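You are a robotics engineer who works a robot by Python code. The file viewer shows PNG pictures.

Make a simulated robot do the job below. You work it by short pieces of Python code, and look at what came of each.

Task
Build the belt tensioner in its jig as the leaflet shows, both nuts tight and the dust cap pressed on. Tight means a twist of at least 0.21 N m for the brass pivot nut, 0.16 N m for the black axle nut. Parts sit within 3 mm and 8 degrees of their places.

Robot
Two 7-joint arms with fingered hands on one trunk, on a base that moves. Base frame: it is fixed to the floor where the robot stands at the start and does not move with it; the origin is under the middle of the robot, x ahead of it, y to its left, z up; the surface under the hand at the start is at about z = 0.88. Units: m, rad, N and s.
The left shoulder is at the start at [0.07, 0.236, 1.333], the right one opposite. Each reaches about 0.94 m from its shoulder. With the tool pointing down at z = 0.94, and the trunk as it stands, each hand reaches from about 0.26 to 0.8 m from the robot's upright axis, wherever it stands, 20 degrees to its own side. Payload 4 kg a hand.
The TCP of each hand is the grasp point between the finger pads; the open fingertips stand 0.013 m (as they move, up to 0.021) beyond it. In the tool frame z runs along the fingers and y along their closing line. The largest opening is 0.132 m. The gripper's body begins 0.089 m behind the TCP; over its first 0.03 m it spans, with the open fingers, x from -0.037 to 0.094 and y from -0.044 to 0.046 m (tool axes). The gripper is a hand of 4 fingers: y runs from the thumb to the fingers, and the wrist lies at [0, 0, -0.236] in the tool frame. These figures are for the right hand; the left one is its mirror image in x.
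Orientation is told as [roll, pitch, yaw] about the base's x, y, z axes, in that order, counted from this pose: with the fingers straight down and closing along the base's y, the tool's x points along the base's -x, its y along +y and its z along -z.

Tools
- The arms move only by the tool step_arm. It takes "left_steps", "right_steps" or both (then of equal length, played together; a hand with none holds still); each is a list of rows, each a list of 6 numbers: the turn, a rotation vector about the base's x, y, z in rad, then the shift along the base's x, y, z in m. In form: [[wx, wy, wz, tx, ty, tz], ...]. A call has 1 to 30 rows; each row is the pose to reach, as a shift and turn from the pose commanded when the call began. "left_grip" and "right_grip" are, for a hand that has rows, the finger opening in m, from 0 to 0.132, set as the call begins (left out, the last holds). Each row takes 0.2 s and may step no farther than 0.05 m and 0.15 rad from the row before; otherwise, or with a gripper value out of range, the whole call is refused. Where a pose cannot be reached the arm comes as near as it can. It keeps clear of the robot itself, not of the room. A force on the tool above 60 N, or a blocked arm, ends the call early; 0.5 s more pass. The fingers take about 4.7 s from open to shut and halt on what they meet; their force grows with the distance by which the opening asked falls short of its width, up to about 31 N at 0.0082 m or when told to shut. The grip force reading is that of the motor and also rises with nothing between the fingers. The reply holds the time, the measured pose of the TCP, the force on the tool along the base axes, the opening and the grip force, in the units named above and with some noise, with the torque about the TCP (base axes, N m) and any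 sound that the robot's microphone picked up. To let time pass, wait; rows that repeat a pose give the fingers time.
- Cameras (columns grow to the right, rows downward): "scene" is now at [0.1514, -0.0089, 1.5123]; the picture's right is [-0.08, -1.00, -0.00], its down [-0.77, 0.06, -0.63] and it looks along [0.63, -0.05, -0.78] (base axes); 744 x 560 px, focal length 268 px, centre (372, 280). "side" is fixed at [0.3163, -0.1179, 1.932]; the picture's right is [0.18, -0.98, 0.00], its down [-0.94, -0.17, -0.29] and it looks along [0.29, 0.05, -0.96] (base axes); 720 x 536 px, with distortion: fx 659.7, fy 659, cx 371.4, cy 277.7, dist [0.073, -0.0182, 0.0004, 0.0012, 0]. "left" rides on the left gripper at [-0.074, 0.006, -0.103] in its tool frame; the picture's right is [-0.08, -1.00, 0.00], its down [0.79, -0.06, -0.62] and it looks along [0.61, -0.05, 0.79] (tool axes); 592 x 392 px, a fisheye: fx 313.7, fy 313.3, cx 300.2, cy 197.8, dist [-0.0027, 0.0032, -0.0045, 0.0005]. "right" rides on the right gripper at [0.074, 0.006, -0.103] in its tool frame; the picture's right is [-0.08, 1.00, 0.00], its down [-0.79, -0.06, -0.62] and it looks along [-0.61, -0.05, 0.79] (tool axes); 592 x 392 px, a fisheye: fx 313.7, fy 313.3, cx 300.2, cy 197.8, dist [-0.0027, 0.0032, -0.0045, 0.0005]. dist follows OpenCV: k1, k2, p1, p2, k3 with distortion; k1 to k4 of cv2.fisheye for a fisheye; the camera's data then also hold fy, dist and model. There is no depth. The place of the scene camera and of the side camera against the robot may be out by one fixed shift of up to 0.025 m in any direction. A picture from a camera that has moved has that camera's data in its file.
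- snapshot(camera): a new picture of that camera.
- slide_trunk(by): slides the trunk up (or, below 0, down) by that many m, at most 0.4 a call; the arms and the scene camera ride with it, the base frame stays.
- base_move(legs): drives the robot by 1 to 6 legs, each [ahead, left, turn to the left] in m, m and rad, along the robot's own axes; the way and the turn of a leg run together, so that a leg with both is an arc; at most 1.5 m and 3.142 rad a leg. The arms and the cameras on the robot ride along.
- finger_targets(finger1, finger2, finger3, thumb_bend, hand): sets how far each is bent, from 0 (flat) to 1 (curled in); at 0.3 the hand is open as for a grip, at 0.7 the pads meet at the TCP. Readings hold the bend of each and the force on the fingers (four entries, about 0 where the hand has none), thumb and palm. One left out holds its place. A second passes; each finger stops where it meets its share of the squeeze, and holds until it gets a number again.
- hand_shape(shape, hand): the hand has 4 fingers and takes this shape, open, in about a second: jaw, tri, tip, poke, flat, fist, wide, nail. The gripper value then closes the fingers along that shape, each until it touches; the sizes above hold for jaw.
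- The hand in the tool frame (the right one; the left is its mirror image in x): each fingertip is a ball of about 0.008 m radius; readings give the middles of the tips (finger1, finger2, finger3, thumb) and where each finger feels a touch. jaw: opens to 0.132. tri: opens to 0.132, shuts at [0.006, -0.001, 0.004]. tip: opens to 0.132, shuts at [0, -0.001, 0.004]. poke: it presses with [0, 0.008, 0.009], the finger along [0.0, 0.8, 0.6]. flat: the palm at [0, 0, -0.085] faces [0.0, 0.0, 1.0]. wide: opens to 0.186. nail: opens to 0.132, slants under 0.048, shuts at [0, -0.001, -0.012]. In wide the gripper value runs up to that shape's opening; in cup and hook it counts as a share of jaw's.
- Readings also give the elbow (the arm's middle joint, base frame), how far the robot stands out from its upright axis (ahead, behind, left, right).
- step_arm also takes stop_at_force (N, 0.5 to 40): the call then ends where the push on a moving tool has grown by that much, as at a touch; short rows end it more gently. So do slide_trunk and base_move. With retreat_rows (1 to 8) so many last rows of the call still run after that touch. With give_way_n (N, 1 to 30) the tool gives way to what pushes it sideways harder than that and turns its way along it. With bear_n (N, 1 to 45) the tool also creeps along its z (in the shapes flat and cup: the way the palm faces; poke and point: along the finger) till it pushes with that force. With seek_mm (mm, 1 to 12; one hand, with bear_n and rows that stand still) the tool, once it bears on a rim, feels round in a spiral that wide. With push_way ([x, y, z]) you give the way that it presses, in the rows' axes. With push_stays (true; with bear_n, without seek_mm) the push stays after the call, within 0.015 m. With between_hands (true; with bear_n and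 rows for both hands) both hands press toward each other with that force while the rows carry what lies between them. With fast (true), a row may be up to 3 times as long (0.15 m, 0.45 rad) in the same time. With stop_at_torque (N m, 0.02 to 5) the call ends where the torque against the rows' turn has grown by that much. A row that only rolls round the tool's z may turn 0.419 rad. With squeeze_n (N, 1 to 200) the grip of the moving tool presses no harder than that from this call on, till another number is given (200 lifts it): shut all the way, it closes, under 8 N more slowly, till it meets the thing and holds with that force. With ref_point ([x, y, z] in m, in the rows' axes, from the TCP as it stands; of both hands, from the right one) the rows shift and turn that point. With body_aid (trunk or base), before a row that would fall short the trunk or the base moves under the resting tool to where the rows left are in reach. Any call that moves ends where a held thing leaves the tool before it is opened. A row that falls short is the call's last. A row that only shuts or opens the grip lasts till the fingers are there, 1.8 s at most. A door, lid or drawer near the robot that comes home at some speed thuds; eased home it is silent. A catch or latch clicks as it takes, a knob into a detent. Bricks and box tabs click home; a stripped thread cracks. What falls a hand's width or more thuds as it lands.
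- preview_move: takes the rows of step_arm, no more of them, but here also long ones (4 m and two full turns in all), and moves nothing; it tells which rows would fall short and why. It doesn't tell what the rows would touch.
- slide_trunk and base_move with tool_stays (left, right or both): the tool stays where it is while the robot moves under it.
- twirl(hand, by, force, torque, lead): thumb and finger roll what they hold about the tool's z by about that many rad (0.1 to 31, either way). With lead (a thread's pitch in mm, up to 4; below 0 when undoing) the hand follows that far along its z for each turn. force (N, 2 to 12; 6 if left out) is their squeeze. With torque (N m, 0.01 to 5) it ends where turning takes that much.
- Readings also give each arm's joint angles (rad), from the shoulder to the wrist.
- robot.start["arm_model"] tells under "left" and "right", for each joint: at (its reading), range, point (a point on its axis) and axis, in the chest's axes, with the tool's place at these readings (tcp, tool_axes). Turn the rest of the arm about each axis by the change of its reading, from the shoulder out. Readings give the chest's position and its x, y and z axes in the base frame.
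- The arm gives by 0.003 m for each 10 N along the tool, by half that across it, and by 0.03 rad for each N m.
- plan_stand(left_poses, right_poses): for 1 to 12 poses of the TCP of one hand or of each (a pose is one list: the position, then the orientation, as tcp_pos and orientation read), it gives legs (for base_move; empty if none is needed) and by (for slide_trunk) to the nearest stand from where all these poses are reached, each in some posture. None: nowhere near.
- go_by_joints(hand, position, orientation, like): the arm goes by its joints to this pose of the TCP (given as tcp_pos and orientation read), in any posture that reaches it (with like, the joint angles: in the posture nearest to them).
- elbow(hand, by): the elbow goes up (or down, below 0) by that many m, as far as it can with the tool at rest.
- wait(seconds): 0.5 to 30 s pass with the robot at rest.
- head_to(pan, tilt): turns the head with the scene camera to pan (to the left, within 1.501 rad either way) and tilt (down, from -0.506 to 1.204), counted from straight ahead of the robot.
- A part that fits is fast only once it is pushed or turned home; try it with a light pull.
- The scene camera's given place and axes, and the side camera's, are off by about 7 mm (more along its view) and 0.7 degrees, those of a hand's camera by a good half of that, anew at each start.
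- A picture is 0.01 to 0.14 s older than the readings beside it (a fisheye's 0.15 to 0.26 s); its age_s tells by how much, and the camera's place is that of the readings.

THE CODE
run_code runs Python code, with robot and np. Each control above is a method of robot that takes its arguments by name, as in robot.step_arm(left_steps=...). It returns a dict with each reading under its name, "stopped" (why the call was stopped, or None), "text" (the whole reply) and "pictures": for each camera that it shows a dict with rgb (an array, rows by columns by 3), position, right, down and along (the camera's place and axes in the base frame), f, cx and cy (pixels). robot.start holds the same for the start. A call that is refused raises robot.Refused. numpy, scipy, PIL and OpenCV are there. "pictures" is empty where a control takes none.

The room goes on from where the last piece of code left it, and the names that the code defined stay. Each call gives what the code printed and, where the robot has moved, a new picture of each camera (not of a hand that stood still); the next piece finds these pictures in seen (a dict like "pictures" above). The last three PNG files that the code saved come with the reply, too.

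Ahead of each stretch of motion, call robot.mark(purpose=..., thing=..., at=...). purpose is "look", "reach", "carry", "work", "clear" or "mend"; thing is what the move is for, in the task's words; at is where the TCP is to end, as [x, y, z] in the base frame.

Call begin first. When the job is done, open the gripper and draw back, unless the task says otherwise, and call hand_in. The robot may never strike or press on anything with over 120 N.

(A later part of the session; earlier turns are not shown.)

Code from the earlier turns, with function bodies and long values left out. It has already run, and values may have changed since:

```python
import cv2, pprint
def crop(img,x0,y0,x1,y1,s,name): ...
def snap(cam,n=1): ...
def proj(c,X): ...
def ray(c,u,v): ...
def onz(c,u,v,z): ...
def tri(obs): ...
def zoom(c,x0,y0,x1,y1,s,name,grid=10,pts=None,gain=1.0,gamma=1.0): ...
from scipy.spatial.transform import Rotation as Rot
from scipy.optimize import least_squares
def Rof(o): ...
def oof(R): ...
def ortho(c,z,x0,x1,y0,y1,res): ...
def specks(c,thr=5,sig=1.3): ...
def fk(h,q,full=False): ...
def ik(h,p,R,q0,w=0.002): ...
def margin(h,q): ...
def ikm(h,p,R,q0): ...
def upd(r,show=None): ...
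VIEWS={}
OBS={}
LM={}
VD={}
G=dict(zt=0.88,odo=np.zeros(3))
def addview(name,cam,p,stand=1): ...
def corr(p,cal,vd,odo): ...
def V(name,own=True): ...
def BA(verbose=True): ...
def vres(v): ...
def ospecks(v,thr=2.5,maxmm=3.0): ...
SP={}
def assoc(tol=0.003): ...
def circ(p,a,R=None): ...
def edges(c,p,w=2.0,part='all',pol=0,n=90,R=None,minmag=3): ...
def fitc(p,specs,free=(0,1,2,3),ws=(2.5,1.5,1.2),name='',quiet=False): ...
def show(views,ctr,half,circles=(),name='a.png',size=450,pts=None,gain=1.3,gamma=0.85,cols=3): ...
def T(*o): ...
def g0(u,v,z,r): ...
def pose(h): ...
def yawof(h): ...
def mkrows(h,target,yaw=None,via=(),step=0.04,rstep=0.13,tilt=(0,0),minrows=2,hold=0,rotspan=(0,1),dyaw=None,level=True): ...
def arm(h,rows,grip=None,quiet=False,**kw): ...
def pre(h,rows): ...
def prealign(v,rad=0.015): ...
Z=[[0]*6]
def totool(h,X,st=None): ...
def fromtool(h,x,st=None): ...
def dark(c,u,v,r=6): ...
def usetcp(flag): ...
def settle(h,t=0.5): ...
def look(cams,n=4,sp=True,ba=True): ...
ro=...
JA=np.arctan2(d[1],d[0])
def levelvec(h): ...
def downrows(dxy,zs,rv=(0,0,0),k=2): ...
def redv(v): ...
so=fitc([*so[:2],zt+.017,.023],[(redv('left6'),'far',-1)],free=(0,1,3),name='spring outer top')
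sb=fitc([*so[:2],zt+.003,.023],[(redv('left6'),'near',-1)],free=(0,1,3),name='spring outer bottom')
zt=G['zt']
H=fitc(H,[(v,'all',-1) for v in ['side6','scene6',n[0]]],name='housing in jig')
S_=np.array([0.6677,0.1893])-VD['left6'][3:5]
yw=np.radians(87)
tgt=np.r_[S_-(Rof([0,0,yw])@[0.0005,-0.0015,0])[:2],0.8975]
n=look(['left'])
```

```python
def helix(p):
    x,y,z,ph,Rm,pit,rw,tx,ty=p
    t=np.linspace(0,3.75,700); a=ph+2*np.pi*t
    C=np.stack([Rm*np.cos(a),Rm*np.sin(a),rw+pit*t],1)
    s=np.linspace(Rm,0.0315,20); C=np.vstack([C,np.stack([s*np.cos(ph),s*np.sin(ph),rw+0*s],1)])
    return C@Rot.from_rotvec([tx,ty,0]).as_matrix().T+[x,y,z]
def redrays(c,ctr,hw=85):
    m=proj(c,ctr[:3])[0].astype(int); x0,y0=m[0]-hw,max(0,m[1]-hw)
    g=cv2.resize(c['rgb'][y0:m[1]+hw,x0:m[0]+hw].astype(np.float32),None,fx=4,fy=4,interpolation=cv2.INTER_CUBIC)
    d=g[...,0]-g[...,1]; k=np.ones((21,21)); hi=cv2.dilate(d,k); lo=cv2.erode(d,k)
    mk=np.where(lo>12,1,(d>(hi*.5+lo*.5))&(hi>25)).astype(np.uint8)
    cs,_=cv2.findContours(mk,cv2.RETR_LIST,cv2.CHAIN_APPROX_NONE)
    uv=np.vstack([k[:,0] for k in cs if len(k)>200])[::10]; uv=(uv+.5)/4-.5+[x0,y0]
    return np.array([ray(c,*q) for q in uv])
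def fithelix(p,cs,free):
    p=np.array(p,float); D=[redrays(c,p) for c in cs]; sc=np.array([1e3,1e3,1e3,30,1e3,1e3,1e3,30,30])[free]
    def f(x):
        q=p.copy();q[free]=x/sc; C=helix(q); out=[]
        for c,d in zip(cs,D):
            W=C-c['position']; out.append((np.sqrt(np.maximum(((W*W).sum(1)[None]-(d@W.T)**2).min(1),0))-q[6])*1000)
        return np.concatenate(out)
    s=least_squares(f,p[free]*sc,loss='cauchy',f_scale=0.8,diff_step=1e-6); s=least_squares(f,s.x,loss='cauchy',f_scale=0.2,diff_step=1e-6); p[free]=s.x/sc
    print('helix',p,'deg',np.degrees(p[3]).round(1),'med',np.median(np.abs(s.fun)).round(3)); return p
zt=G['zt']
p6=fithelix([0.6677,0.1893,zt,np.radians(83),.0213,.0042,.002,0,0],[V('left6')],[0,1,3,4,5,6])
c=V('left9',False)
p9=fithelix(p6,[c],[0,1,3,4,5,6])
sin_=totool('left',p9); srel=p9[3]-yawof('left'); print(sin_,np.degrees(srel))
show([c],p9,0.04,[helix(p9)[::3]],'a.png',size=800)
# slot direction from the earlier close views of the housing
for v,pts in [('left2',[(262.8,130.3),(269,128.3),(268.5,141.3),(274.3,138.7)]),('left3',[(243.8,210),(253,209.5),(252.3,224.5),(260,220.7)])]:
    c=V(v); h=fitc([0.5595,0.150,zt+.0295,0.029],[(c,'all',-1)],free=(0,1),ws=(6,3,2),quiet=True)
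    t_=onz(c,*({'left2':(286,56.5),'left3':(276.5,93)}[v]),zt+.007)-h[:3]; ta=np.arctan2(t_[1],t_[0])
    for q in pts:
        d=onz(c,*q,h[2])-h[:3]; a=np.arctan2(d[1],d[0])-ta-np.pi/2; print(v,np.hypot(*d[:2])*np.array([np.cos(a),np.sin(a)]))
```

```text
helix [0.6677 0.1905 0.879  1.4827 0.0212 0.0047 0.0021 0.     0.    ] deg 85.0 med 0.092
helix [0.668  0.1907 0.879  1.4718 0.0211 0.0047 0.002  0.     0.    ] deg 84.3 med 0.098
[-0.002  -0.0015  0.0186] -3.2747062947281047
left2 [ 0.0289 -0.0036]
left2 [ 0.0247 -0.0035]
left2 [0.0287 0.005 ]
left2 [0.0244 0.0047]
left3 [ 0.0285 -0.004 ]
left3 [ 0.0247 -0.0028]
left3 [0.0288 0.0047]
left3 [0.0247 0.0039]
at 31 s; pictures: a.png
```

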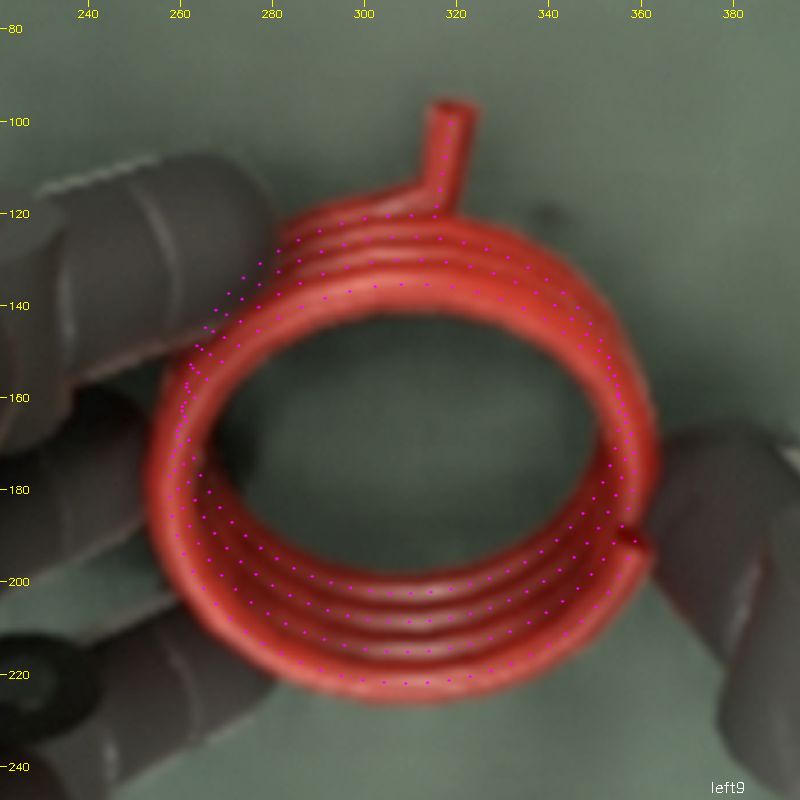

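```python
tb=T(('side6',453.5,321.3),('scene6',363.6,363.4)); tb=onz(V('side6'),*dark(VIEWS['side6'],453.5,321.3,3),zt+.0195); d=tb-H[:3]; print(np.degrees(np.arctan2(d[1],d[0])))
yw=JA+np.radians(90.7)-srel
tgt=np.r_[H[:2]-(Rof([0,0,yw])@sin_)[:2],0.956]
p0=pose('left')[0]
rows=mkrows('left',tgt,yw,via=[[p0[0],p0[1],0.95],[p0[0]-.02,p0[1]-0.05,1.02],[tgt[0],tgt[1]+.01,1.04],[tgt[0],tgt[1],1.0]],rotspan=(0.06,0.88))
pre('left',rows); print((np.array(rows)[:,3:]+p0)[-7:])
robot.mark(purpose='carry',thing='the red spring',at=[float(tgt[0]),float(tgt[1]),0.934])
r=arm('left',rows); settle('left'); print(tgt)
n=look(['left'])
c=V(n[0])
p=p9.copy(); p[:3]=fromtool('left',sin_); p[3]=yawof('left')+srel
ps=fithelix(p,[c],[0,1,2,3,7,8])
Hn=fitc(H,[(c,[(130,158),(178,215)],-1)],free=(0,1),name='rim here')
def slotpts(H,a): return np.array([H[:3]+t*np.array([np.cos(a),np.sin(a),0])+s*np.array([-np.sin(a),np.cos(a),0]) for t in np.linspace(.025,.029,4) for s in(-.004,.004)])
show([c],ps,0.05,[helix(ps)[::3],H,slotpts(H,JA+np.pi/2)],'a.png',size=1000)
```

```text
tri [ 0.5678 -0.1943  0.9047] [0.0001 0.0001]
76.94443573574553
17 rows: every row is in reach
left fingertips at the last pose, as now bent (base frame): [[0.535, -0.25, 0.952], [0.557, -0.263, 0.952], [0.581, -0.253, 0.952], [0.566, -0.203, 0.954]]
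[[ 0.5882 -0.1123  1.0329]
 [ 0.5796 -0.1498  1.0333]
 [ 0.5712 -0.1872  1.0321]
 [ 0.5631 -0.224   1.0253]
 [ 0.5622 -0.2335  0.9898]
 [ 0.5622 -0.2344  0.9652]
 [ 0.5622 -0.2345  0.956 ]]
time_s: 35.5 | left_tcp_pos: [0.5613, -0.2338, 0.9574] | left_orientation: [0.0, 0.004, 2.994] | left_contact_force: [-0.7, 0.6, -1.1] | left_wrist_torque: [-0.01, -0.03, 0.01] | left_finger_gap: 0.0354 | left_gripper_force: 7.9 | left_shape: jaw | left_bend: [0.63, 0.58, 0.65, 0.56] | left_finger forces: [2.8, 2.2, 2.1, 0.0, 6.9, 0.1] | left_fingertips: [[-0.0235, 0.0192, 0.006], [0.0003, 0.0293, 0.0053], [0.0228, 0.0166, 0.005], [-0.0003, -0.0319, 0.0033]] | left_touch: [[-0.0177, 0.0135, 0.0065], [-0.0001, 0.0219, 0.0049], [0.018, 0.0119, 0.0051], [0.0004, -0.0252, 0.0028]] | left_joint angles: [1.792, 0.003, -1.984, 1.932, -1.11, 0.059, 1.838] | left joints allow a turn about the tool's z of: [4.189, -1.222] | robot x, y, heading: [0.1872, -0.1556, -0.089] | chest position: [0.1911, -0.157, 1.3318]
settle [0.5613, -0.2338, 0.9574] [0.5615, -0.2337, 0.9574] [0.0, 0.004, 2.994] [0.0, 0.004, 2.994] F [0.23, -0.14, -0.12] [-0.5, -0.6, -0.7]
[ 0.5622 -0.2345  0.956 ]
chi2 214 dof 727 zt 0.879 +- 0.002 odo [-0.0012  0.0006  0.0011] nl 72
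  scene [-5.2  4.9  5.8 -3.2  9.5  5.3] +- [1.2 1.1 1.  0.6 1.4 1.6]
  side [-0.6 -4.9 -1.3 -3.9  6.8 15.5] +- [1.4 1.1 0.9 1.2 1.6 1.9]
  left [-1.9  0.8 -0.1 -1.7 -1.5 -3.4] +- [0.7 0.8 0.9 0.3 1.2 1.5]
  right [-3.3 -5.   3.6 -1.1  3.5  3.1] +- [1.2 1.1 1.1 0.6 1.3 1.6]
left10 11 rms 0.13 vd [-0.2 -0.5 -0.6 -0.4  0.1  0.1]
helix [ 0.5589 -0.2318  0.9381  2.9235  0.0211  0.0047  0.002  -0.0112  0.0189] deg 167.5 med 0.176
rim here [ 0.5606 -0.2328  0.9226  0.0289] n [17] med 0.09 inl 1.0
at 36 s; pictures: scene, left, side, a.png
```

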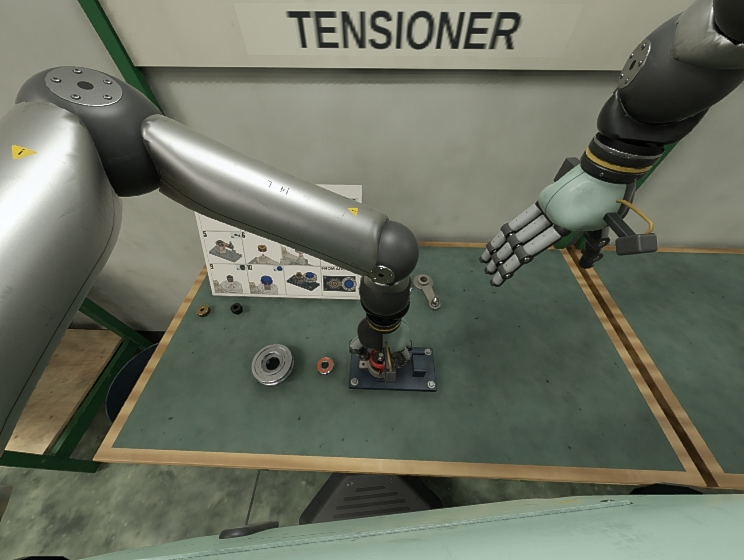

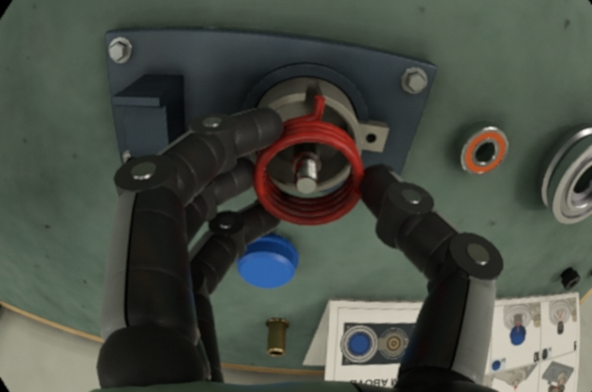

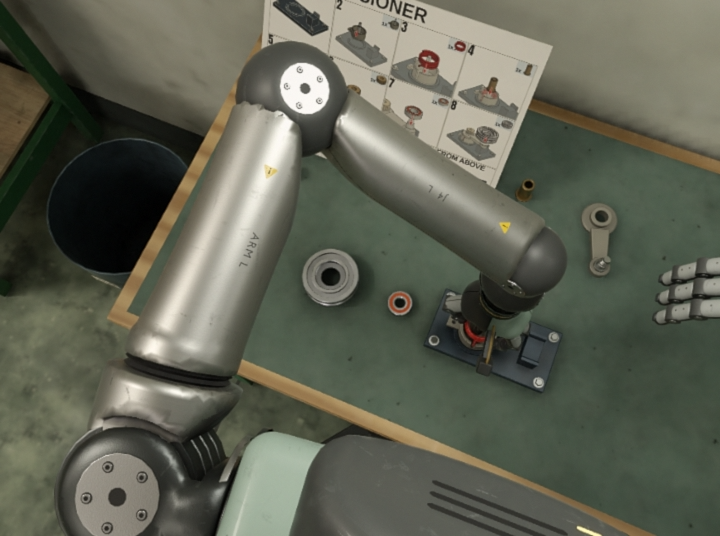

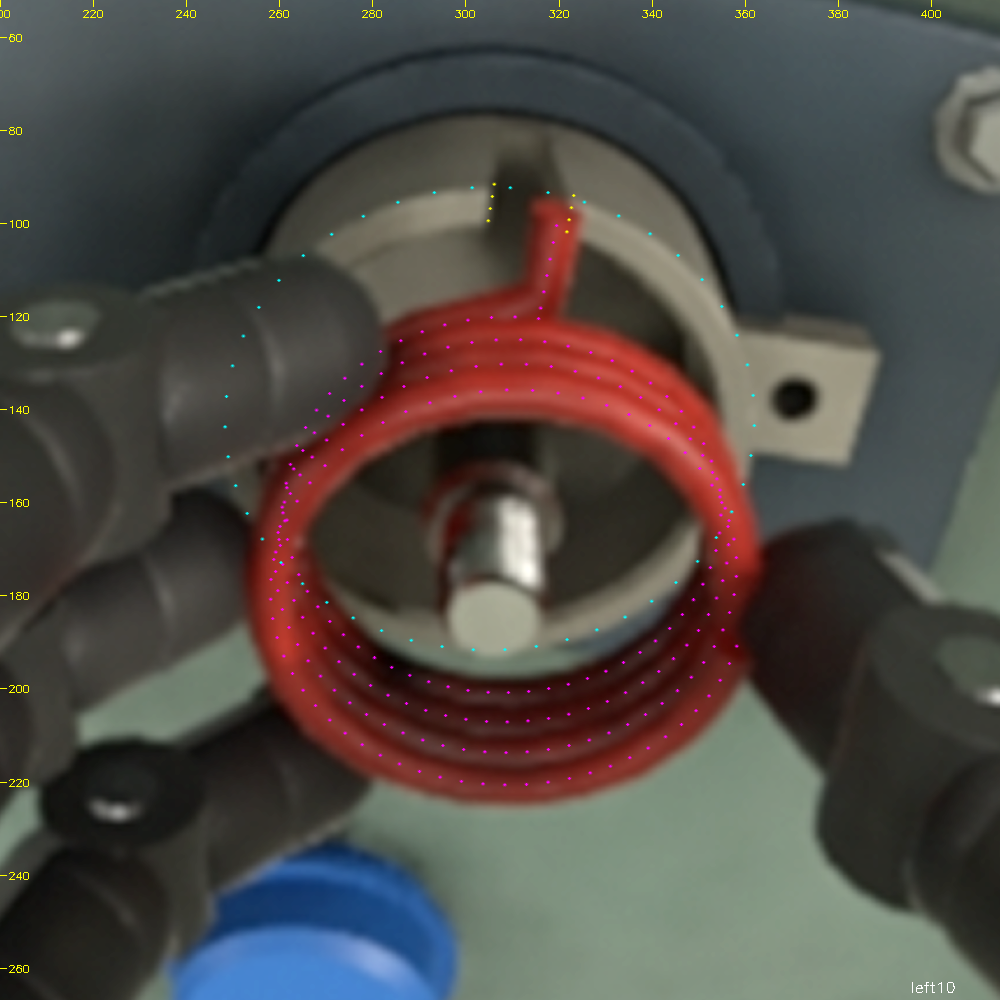

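```python
want=pose('left')[0][:2]+[0.0015,-0.0010]
rows=downrows([0.0013,-0.0008],[.003,.007,.011,.013,.015,.017,.019,.0205,.022,.023,.024,.025],[0,0,0.004])
r=arm('left',rows,stop_at_force=2.5); print(want)
n=look(['left'],sp=False)
c=V(n[0]); zoom(c,220,60,410,250,5,'a.png',gain=1.5,gamma=.8,grid=50)
```

```text
time_s: 38.2 | left_tcp_pos: [0.5623, -0.2343, 0.9388] | left_orientation: [0.002, 0.004, 2.992] | left_contact_force: [-0.6, 0.3, -0.2] | left_wrist_torque: [-0.01, -0.02, 0.03] | left_finger_gap: 0.0355 | left_gripper_force: 8.1 | left_shape: jaw | left_bend: [0.64, 0.58, 0.64, 0.56] | left_finger forces: [2.9, 2.3, 2.4, 0.0, 6.5, 0.0] | left_fingertips: [[-0.0224, 0.0191, 0.0044], [-0.0001, 0.0283, 0.0053], [0.0227, 0.0165, 0.006], [-0.0003, -0.0319, 0.0033]] | left_touch: [[-0.0193, 0.0147, 0.0055], [-0.0008, 0.0212, 0.0057], [0.0186, 0.0137, 0.0077], [0.0018, -0.0247, 0.0036]] | left_joint angles: [1.756, -0.009, -2.011, 1.901, -1.096, 0.03, 1.815] | left joints allow a turn about the tool's z of: [4.014, -1.222] | robot x, y, heading: [0.1872, -0.1556, -0.089] | chest position: [0.1911, -0.157, 1.3317] | stopped in row 8 (left hand): the force on the tool changed by as much as was asked; the commanded pose now lies on the row's line, as far along as the tool got
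[ 0.563  -0.2347]
['left11']
at 38 s; pictures: scene, left, side, a.png
```

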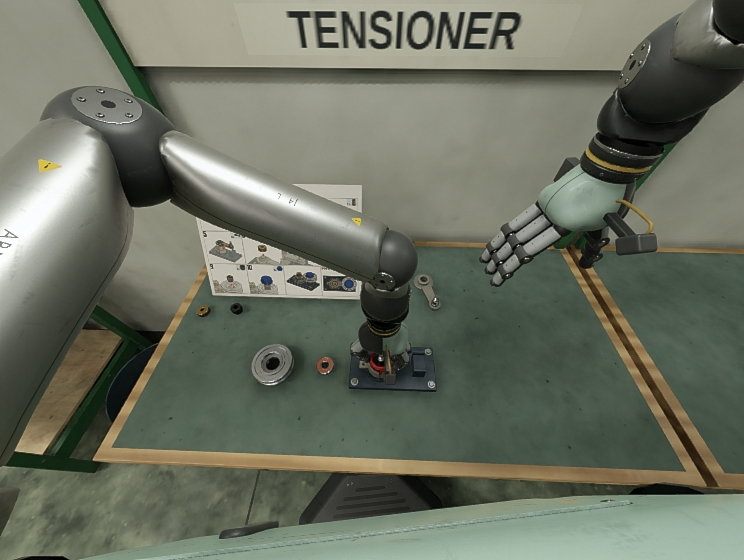

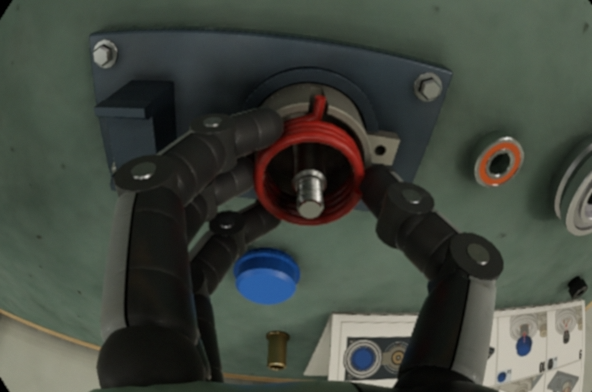

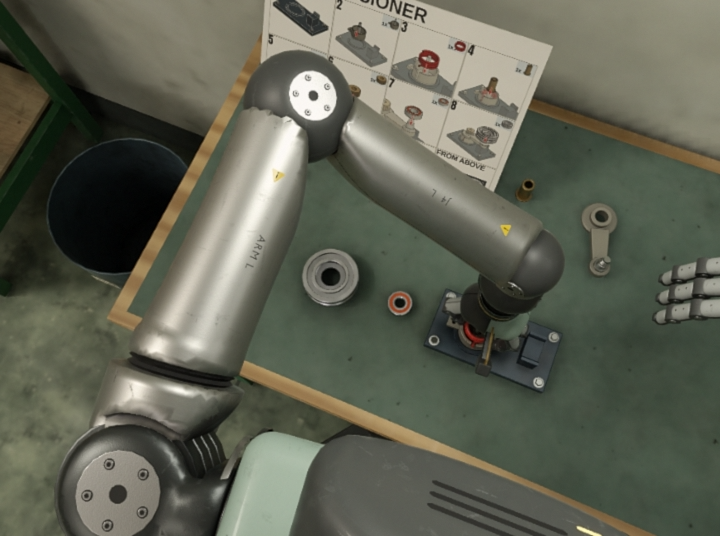

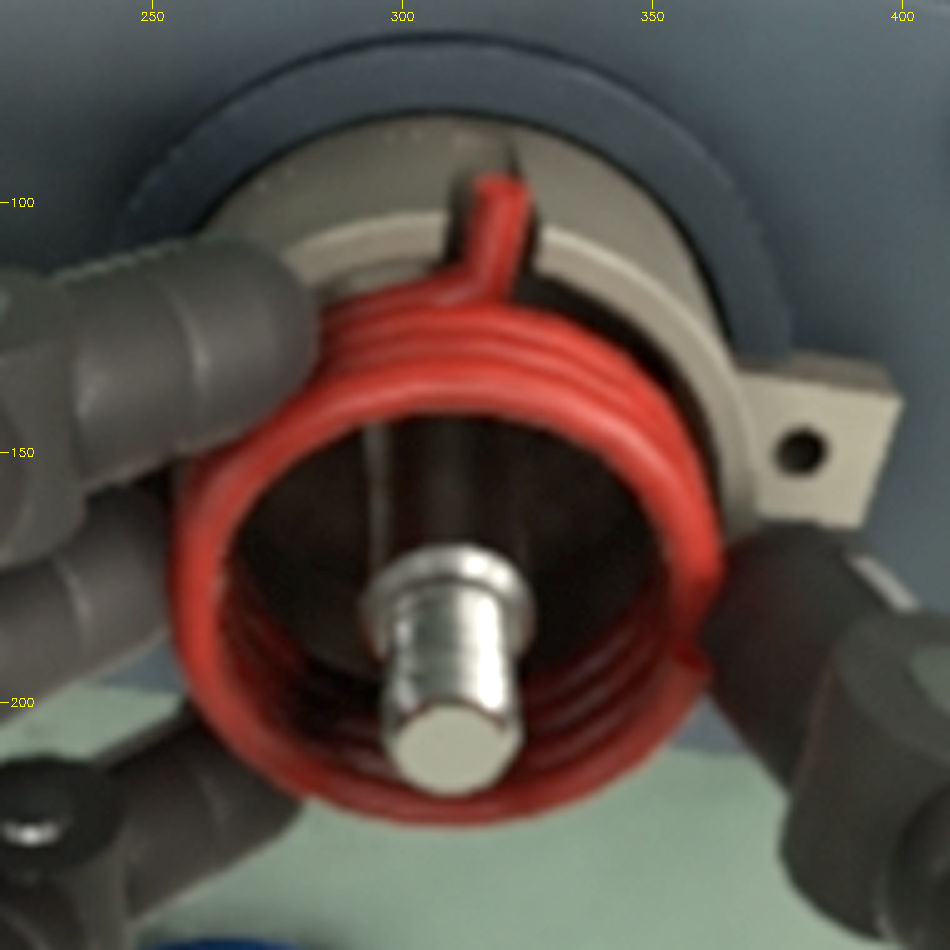

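```python
SP['left11']=ospecks('left11',maxmm=4); assoc(.003);BA(False);vres('left11'); zt=G['zt']; print(zt)
c=V('left11')
p=ps.copy(); p[:3]=fromtool('left',sin_)
ps=fithelix(p,[c],[0,1,2,3,7,8])
Hn=fitc(H,[(c,[(105,158),(178,200)],-1),('left10',[(110,158),(178,212)],-1),('side6','all',-1),('scene6','all',-1),('right7','all',-1)],name='rim')
Hl=fitc(H,[(c,[(105,158),(178,200)],-1),('left10',[(110,158),(178,212),(-30,40)],-1)],free=(0,1,2),name='rim left only')
st=fitc([*H[:2],zt+.075,.0042],[('left10','far',-1),('left11','far',-1),('side6','all',-1)],free=(0,1,2),ws=(4,2,1.5),name='stud')
th=fitc([*tb,.003],[('left10','all',1),('left11','all',1),('side6','all',1)],name='tab hole')
show([c,'left10'],ps,0.045,[[*ps[:3],.0231],Hn,[*Hn[:3],.025],st],'a.png',size=700)
```

```text
left11 8 rms 0.1 vd [ 0.1 -0.1  0.1  0.6 -0.2  0.3]
0.8789744391404481
helix [ 0.5607 -0.2326  0.92    2.9262  0.0211  0.0047  0.002  -0.0039  0.025 ] deg 167.7 med 0.248
rim [ 0.5606 -0.2327  0.9223  0.029 ] n [18, 18, 88, 89, 86] med 0.08 inl 0.96
rim left only [ 0.5603 -0.2325  0.923   0.0289] n [20, 32] med 0.2 inl 0.85
stud [ 0.5604 -0.2326  0.9559  0.0042] n [45, 45, 90] med 0.16 inl 0.88
tab hole [ 0.5686 -0.1945  0.9012  0.0029] n [90, 90, 90] med 0.11 inl 1.0
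at 38 s; pictures: a.png
```

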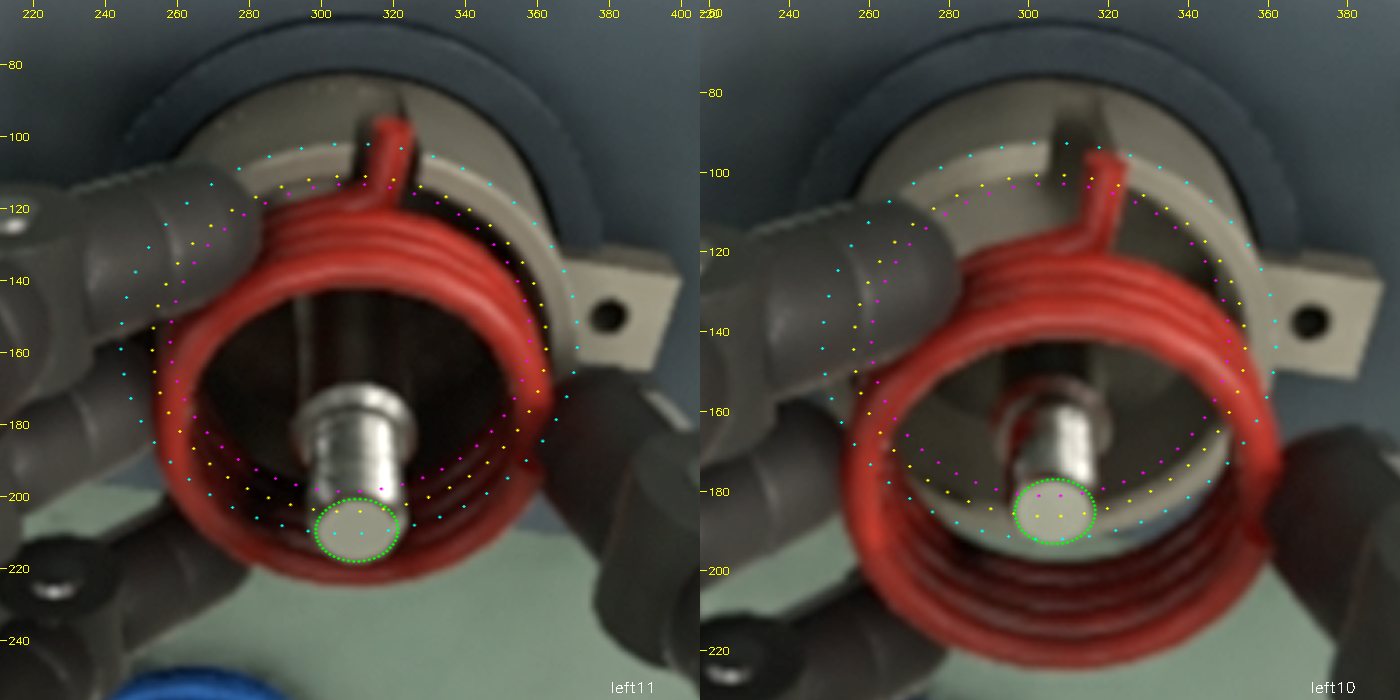

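```python
h=fitc([0.5595,0.150,zt+.0295,0.029],[(v,'all',-1) for v in ['side1','scene1','scene0','left2']],name='rim on table'); print(h[2]-zt, LM['tab'][2]-zt)
s_=fitc([*h[:2],zt+.062,.0042],[('left2','far',-1),('side1','far',-1)],free=(0,1,2),name='stud on table'); print(s_[2]-zt)
for v in VIEWS:
    if OBS[v]: vres(v)
zoom(V('left10'),95,20,225,175,6,'a.png',gain=1.8,gamma=.8)
zoom(V('left10'),340,45,450,185,7,'b.png',gain=1.8,gamma=.8)
zoom(V('left4'),160,30,260,110,8,'c.png',gain=1.8,gamma=.8)
```

```text
rim on table [0.5591 0.1498 0.9079 0.029 ] n [88, 87, 85, 86] med 0.11 inl 0.98
0.028960123456896802 0.007214782040928958
stud on table [0.5591 0.1499 0.9408 0.0042] n [45, 45] med 0.09 inl 1.0
0.0618337590114616
scene0 38 rms 0.16 vd [ 0.2 -0.5 -0.4  0.2  0.1 -0. ]
side0 34 rms 0.11 vd [0. 0. 0. 0. 0. 0.]
left0 12 rms 0.29 vd [ 0.4  0.5 -0.1 -0.2 -0.1 -0.1]
right0 42 rms 0.18 vd [ 0.1  0.5  0.8 -0.   0.   0.2]
scene1 64 rms 0.44 vd [-0.1  0.2  0.1 -0.  -0.1 -0.1]
side1 36 rms 0.09 vd [0. 0. 0. 0. 0. 0.]
left1 21 rms 0.23 vd [-1.2  0.3 -0.4 -0.2 -0.1 -0.2]
right1 24 rms 0.36 vd [-0.6 -0.5 -0.9  0.3 -0.2 -0.4]
left2 17 rms 0.34 vd [0.3 1.  0.3 0.3 0.1 0.2]
left3 5 rms 0.25 vd [ 0.7 -0.   0.5  0.1 -0.8 -1. ]
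left4 9 rms 0.16 vd [ 0.6  0.2 -1.   0.2 -0.1  0.5]
left6 12 rms 0.2 vd [-0.6 -0.2  1.2 -0.   0.6 -0. ]
side6 37 rms 0.08 vd [0. 0. 0. 0. 0. 0.]
scene6 44 rms 0.14 vd [-0.1  0.4  0.2 -0.1  0.1  0.1]
right7 24 rms 0.12 vd [ 0.3 -0.  -0.3 -0.2  0.1  0.2]
left9 8 rms 0.12 vd [-0.1  0.4  0.1 -0.1  0.3  0.4]
left10 11 rms 0.12 vd [-0.3 -0.3 -0.7 -0.8  0.2  0. ]
left11 8 rms 0.1 vd [ 0.1 -0.1  0.1  0.6 -0.2  0.3]
at 38 s; pictures: a.png, b.png, c.png
```

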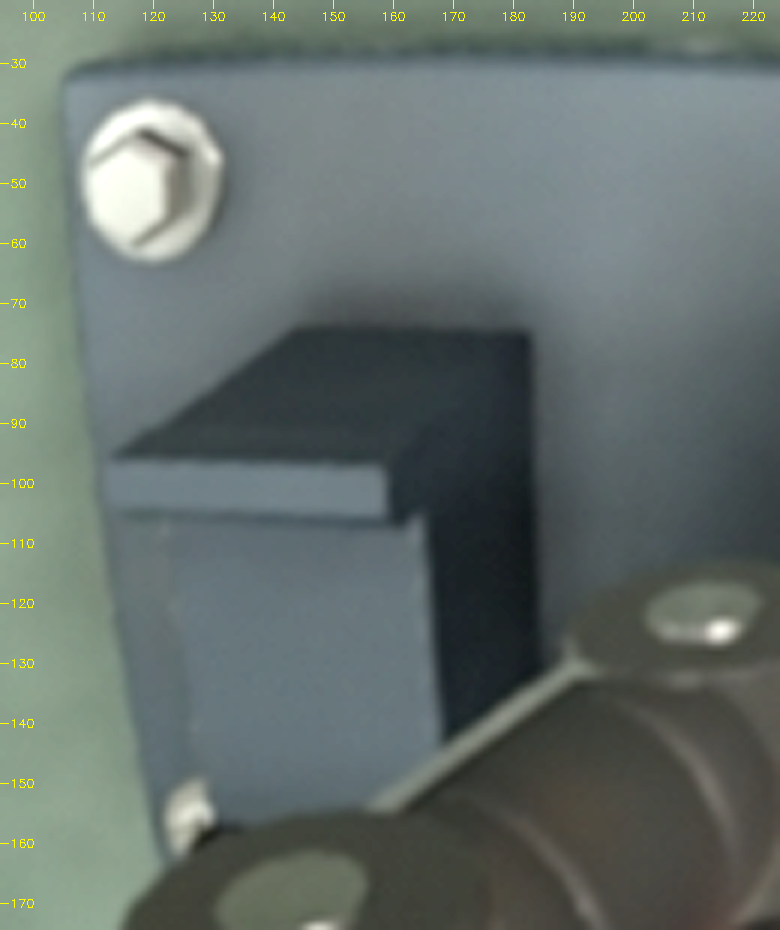

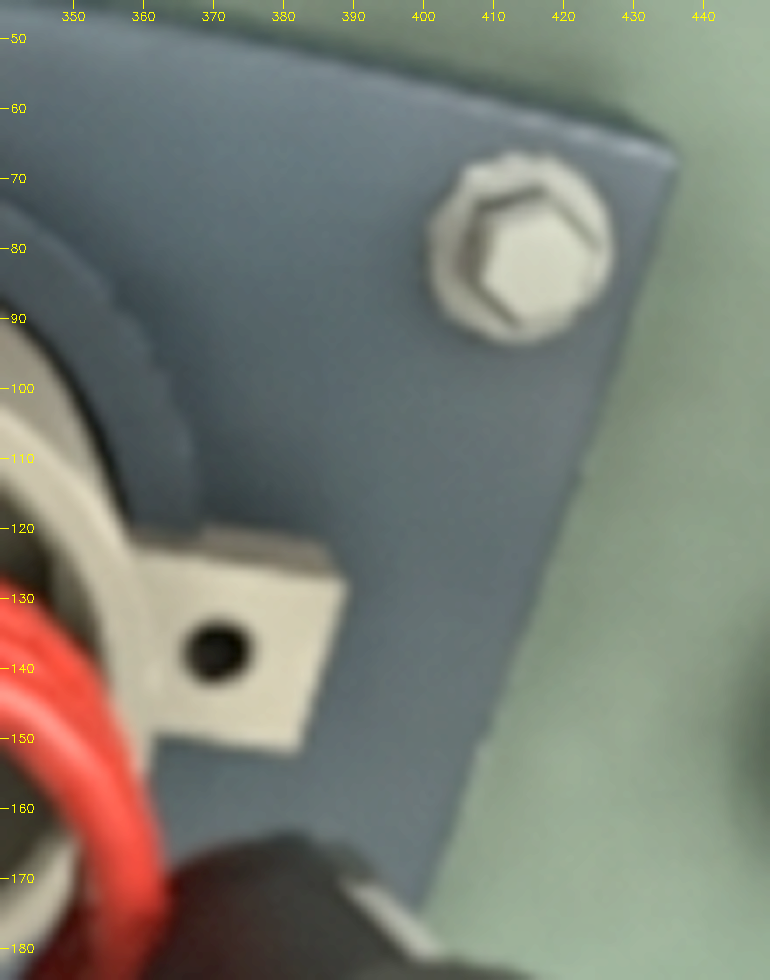

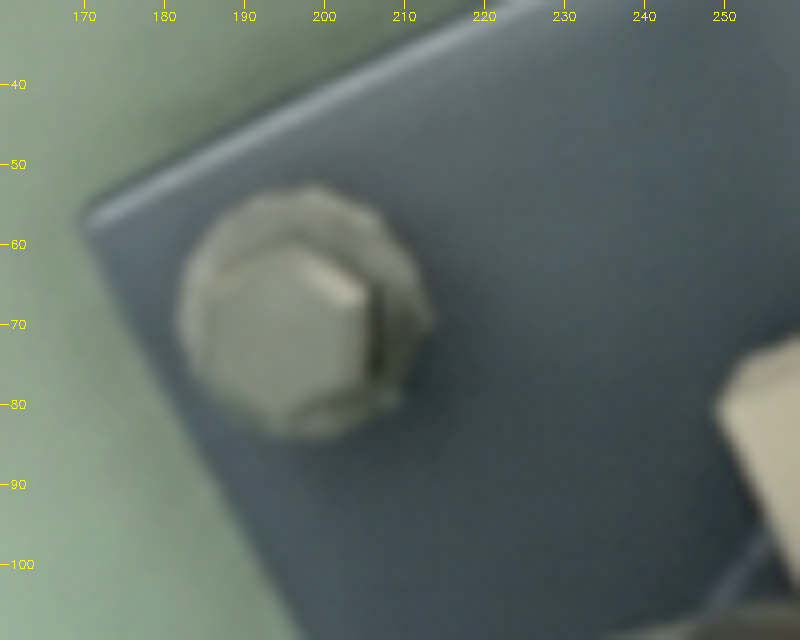

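```python
SP['left5']=ospecks('left5',maxmm=4); assoc(.003);BA(False);vres('left5'); zt=G['zt']; print(zt)
w=fitc([*LM['b2'],.0085],[(v,'all',-1) for v in ['left4','left5','left10','left11','side6','left1','right7']],name='washer b2')
T(('left4',169.7,56.7),('left10',436.2,67.3))
tc=T(('left4',249.2,80.3),('left10',388.9,127.5))
c=V('left10')
for z in np.arange(0,.013,.002): print(round(z,3),proj(c,tc-[0,0,z])[0],proj(V('left4'),[0.55,-0.19,0.92])[0])
X=onz(c,388.9,127.5,th[2]); print(X)
for z in np.arange(0,.013,.002): print(round(z,3),proj(c,X-[0,0,z])[0])
rt=fitc([*H[:2],zt+.018,.036],[('left10',[(120,225)],-1),('left11',[(120,225)],-1),('left4',[(0,60)],-1),('left5',[(0,60)],-1),('right7','near',-1),('left1','near',-1),('left0','near',-1)],name='ring top')
c5=V('left5')
h5=fitc([*H[:2],zt+.042,.029],[(c5,'all',-1)],free=(0,1,2),ws=(5,2,1.5),name='rim in left5')
t5=fitc([*th[:3],.003],[(c5,'all',1),('left10','all',1),('left11','all',1),('side6','all',1)],ws=(5,2,1.5),name='tab hole incl left5')
t5=fitc([*th[:3],.003],[(c5,'all',1)],free=(0,1),ws=(5,2,1.5),name='tab hole only left5')
zoom(V('side6'),440,300,510,360,12,'a.png')
zoom(V('left6'),170,330,300,392,9,'b.png',gain=1.5)
```

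```text
left5 8 rms 0.16 vd [ 1.1  0.5 -0.2 -1.3 -0.1  0.4]
0.8789511842824406
washer b2 [ 0.5359 -0.1688  0.8938  0.008 ] n [82, 87, 87, 86, 90, 90, 90] med 0.17 inl 0.85
tri [ 0.5279 -0.1548  0.8919] [0.0001 0.0001]
tri [ 0.5581 -0.1866  0.9099] [0.0001 0.0001]
0.0 [389.041  127.4257] [235.48   104.3776]
0.002 [388.1721 125.8563] [235.48   104.3776]
0.004 [387.3181 124.3187] [235.48   104.3776]
0.006 [386.4787 122.8122] [235.48   104.3776]
0.008 [385.6537 121.3357] [235.48   104.3776]
0.01 [384.8427 119.8886] [235.48   104.3776]
0.012 [384.0454 118.47  ] [235.48   104.3776]
[ 0.5624 -0.1842  0.9012]
0.0 [388.9 127.5]
0.002 [388.079  126.0141]
0.004 [387.2714 124.5568]
0.006 [386.4769 123.1272]
0.008 [385.6953 121.7248]
0.01 [384.9262 120.3487]
0.012 [384.1695 118.9984]
ring top [ 0.5607 -0.2326  0.8988  0.037 ] n [27, 26, 15, 2, 40, 37, 38] med 0.16 inl 0.84
rim in left5 [ 0.5616 -0.2324  0.9227  0.029 ] n [81] med 0.18 inl 0.73
tab hole incl left5 [ 0.5693 -0.1946  0.9006  0.003 ] n [90, 90, 90, 90] med 0.14 inl 0.96
tab hole only left5 [ 0.5695 -0.1945  0.9012  0.003 ] n [90] med 0.25 inl 0.98
at 38 s; pictures: a.png, b.png
```

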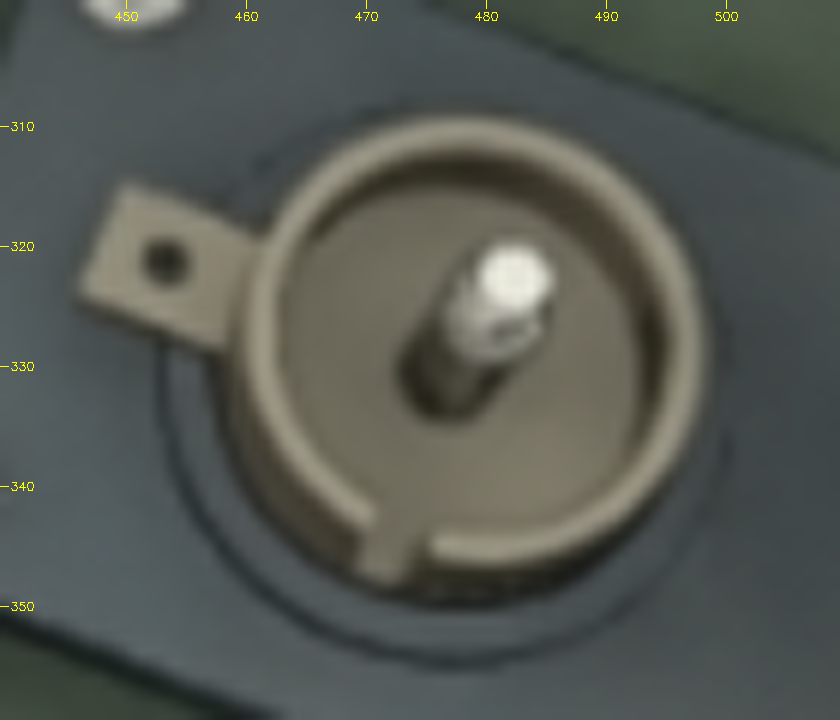

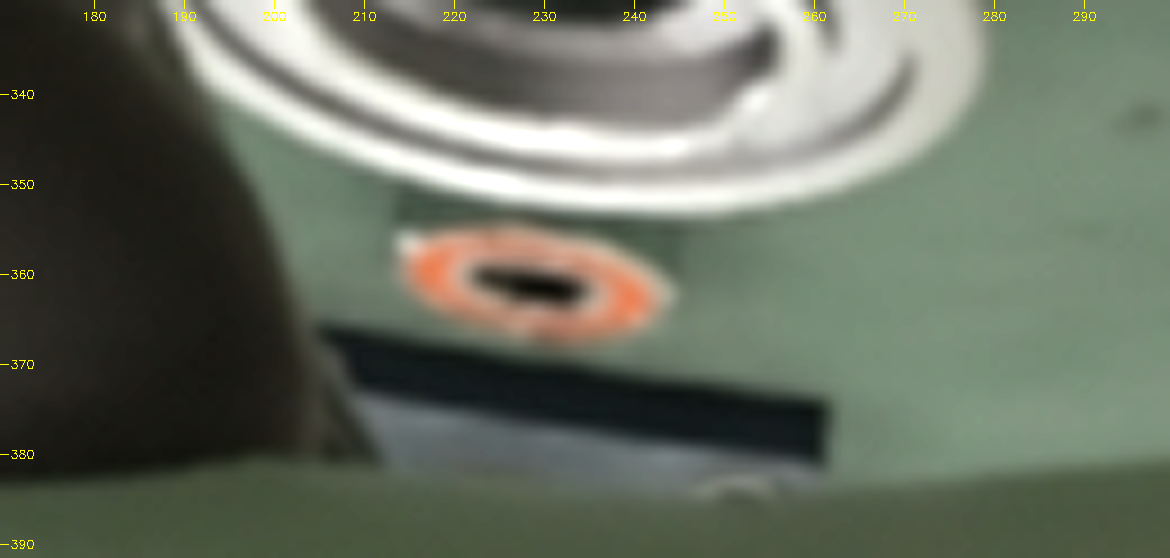

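```python
r=arm('left',downrows([0,0],[.001,.002,.003,.004,.005]),stop_at_force=4)
n=look(['left'],sp=False)
c=V(n[0]); zoom(c,220,60,410,250,5,'a.png',gain=1.5,gamma=.8,grid=50)
```

```text
time_s: 39.4 | left_tcp_pos: [0.5621, -0.2346, 0.9371] | left_orientation: [0.0, 0.004, 2.992] | left_contact_force: [-1.1, 0.9, 0.2] | left_wrist_torque: [0.02, 0.04, 0.01] | left_finger_gap: 0.0354 | left_gripper_force: 7.8 | left_shape: jaw | left_bend: [0.63, 0.58, 0.65, 0.56] | left_finger forces: [2.6, 2.4, 2.9, 0.0, 6.6, 0.0] | left_fingertips: [[-0.0224, 0.0191, 0.0044], [-0.0001, 0.0283, 0.0053], [0.0224, 0.0159, 0.0062], [-0.0003, -0.0319, 0.0033]] | left_touch: [[-0.0186, 0.0138, 0.0042], [0.0002, 0.0221, 0.0045], [0.0191, 0.0127, 0.0077], [0.0012, -0.0251, 0.0032]] | left_joint angles: [1.756, -0.009, -2.011, 1.901, -1.096, 0.028, 1.817] | left joints allow a turn about the tool's z of: [4.014, -1.222] | robot x, y, heading: [0.1872, -0.1556, -0.089] | chest position: [0.191, -0.1569, 1.3317] | stopped in row 3 (left hand): the force on the tool changed by as much as was asked; the commanded pose now lies on the row's line, as far along as the tool got
['left12']
at 39 s; pictures: scene, side, a.png
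```

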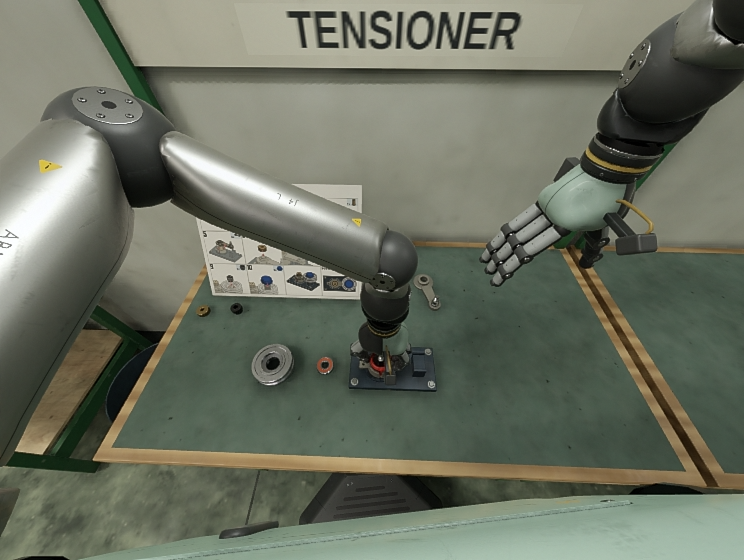

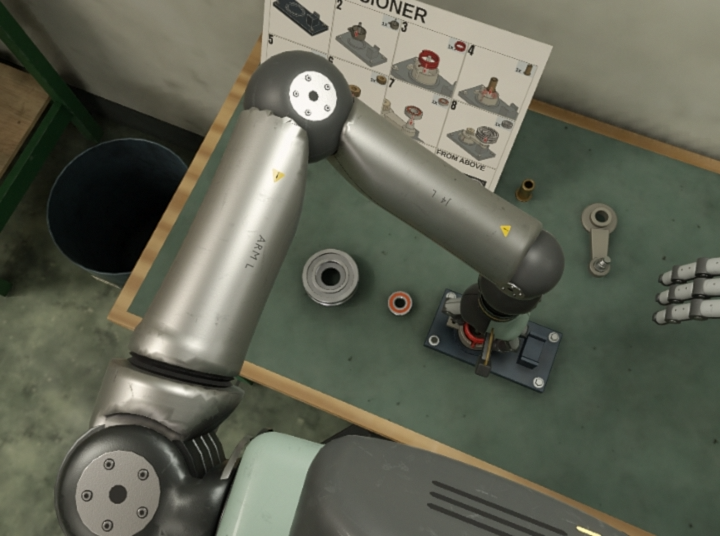

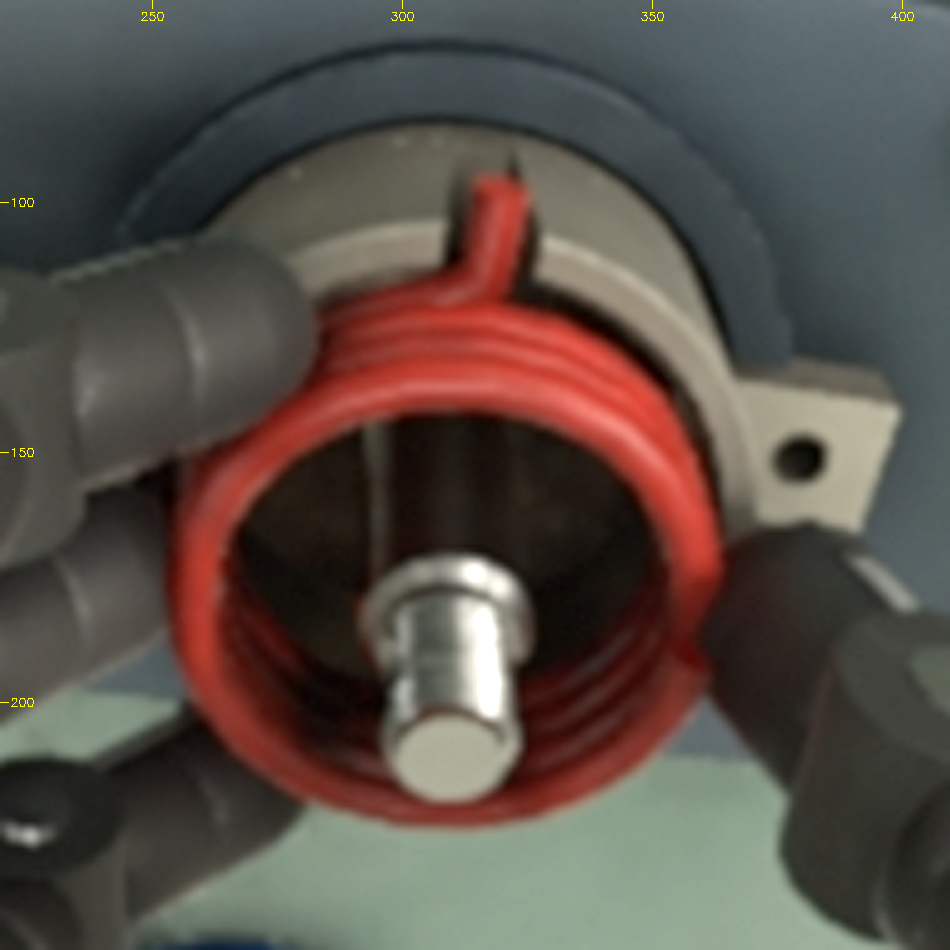

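```python
p0=pose('left')[0]
robot.mark(purpose='clear',thing='the red spring',at=[float(p0[0]),float(p0[1]),0.99])
r=arm('left',[[0,0,0,0,0,0.0005]]*3,grip=0.06)
n=look(['left'],sp=False)
c=V(n[0]); zoom(c,220,60,410,250,5,'a.png',gain=1.5,gamma=.8,grid=50)
```

```text
time_s: 41.1 | left_tcp_pos: [0.5622, -0.2347, 0.937] | left_orientation: [0.0, 0.004, 2.992] | left_contact_force: [0.6, -0.5, 0.0] | left_mean force: [-0.22, 0.21, 0.01] | left_wrist_torque: [0.0, 0.01, 0.03] | left_finger_gap: 0.0608 | left_gripper_force: 0.1 | left_shape: jaw | left_bend: [0.52, 0.52, 0.52, 0.51] | left_finger forces: [0.0, 0.0, 0.0, 0.1, 0.0, 0.0] | left_fingertips: [[-0.023, 0.0376, 0.0051], [0.0001, 0.0383, 0.0046], [0.0232, 0.0379, 0.0049], [0.0009, -0.0418, 0.0031]] | left_joint angles: [1.756, -0.009, -2.011, 1.901, -1.096, 0.03, 1.817] | left joints allow a turn about the tool's z of: [4.014, -1.222] | robot x, y, heading: [0.1872, -0.1556, -0.089] | chest position: [0.1911, -0.157, 1.3318]
['left13']
at 41 s; pictures: scene, left, side, a.png
```

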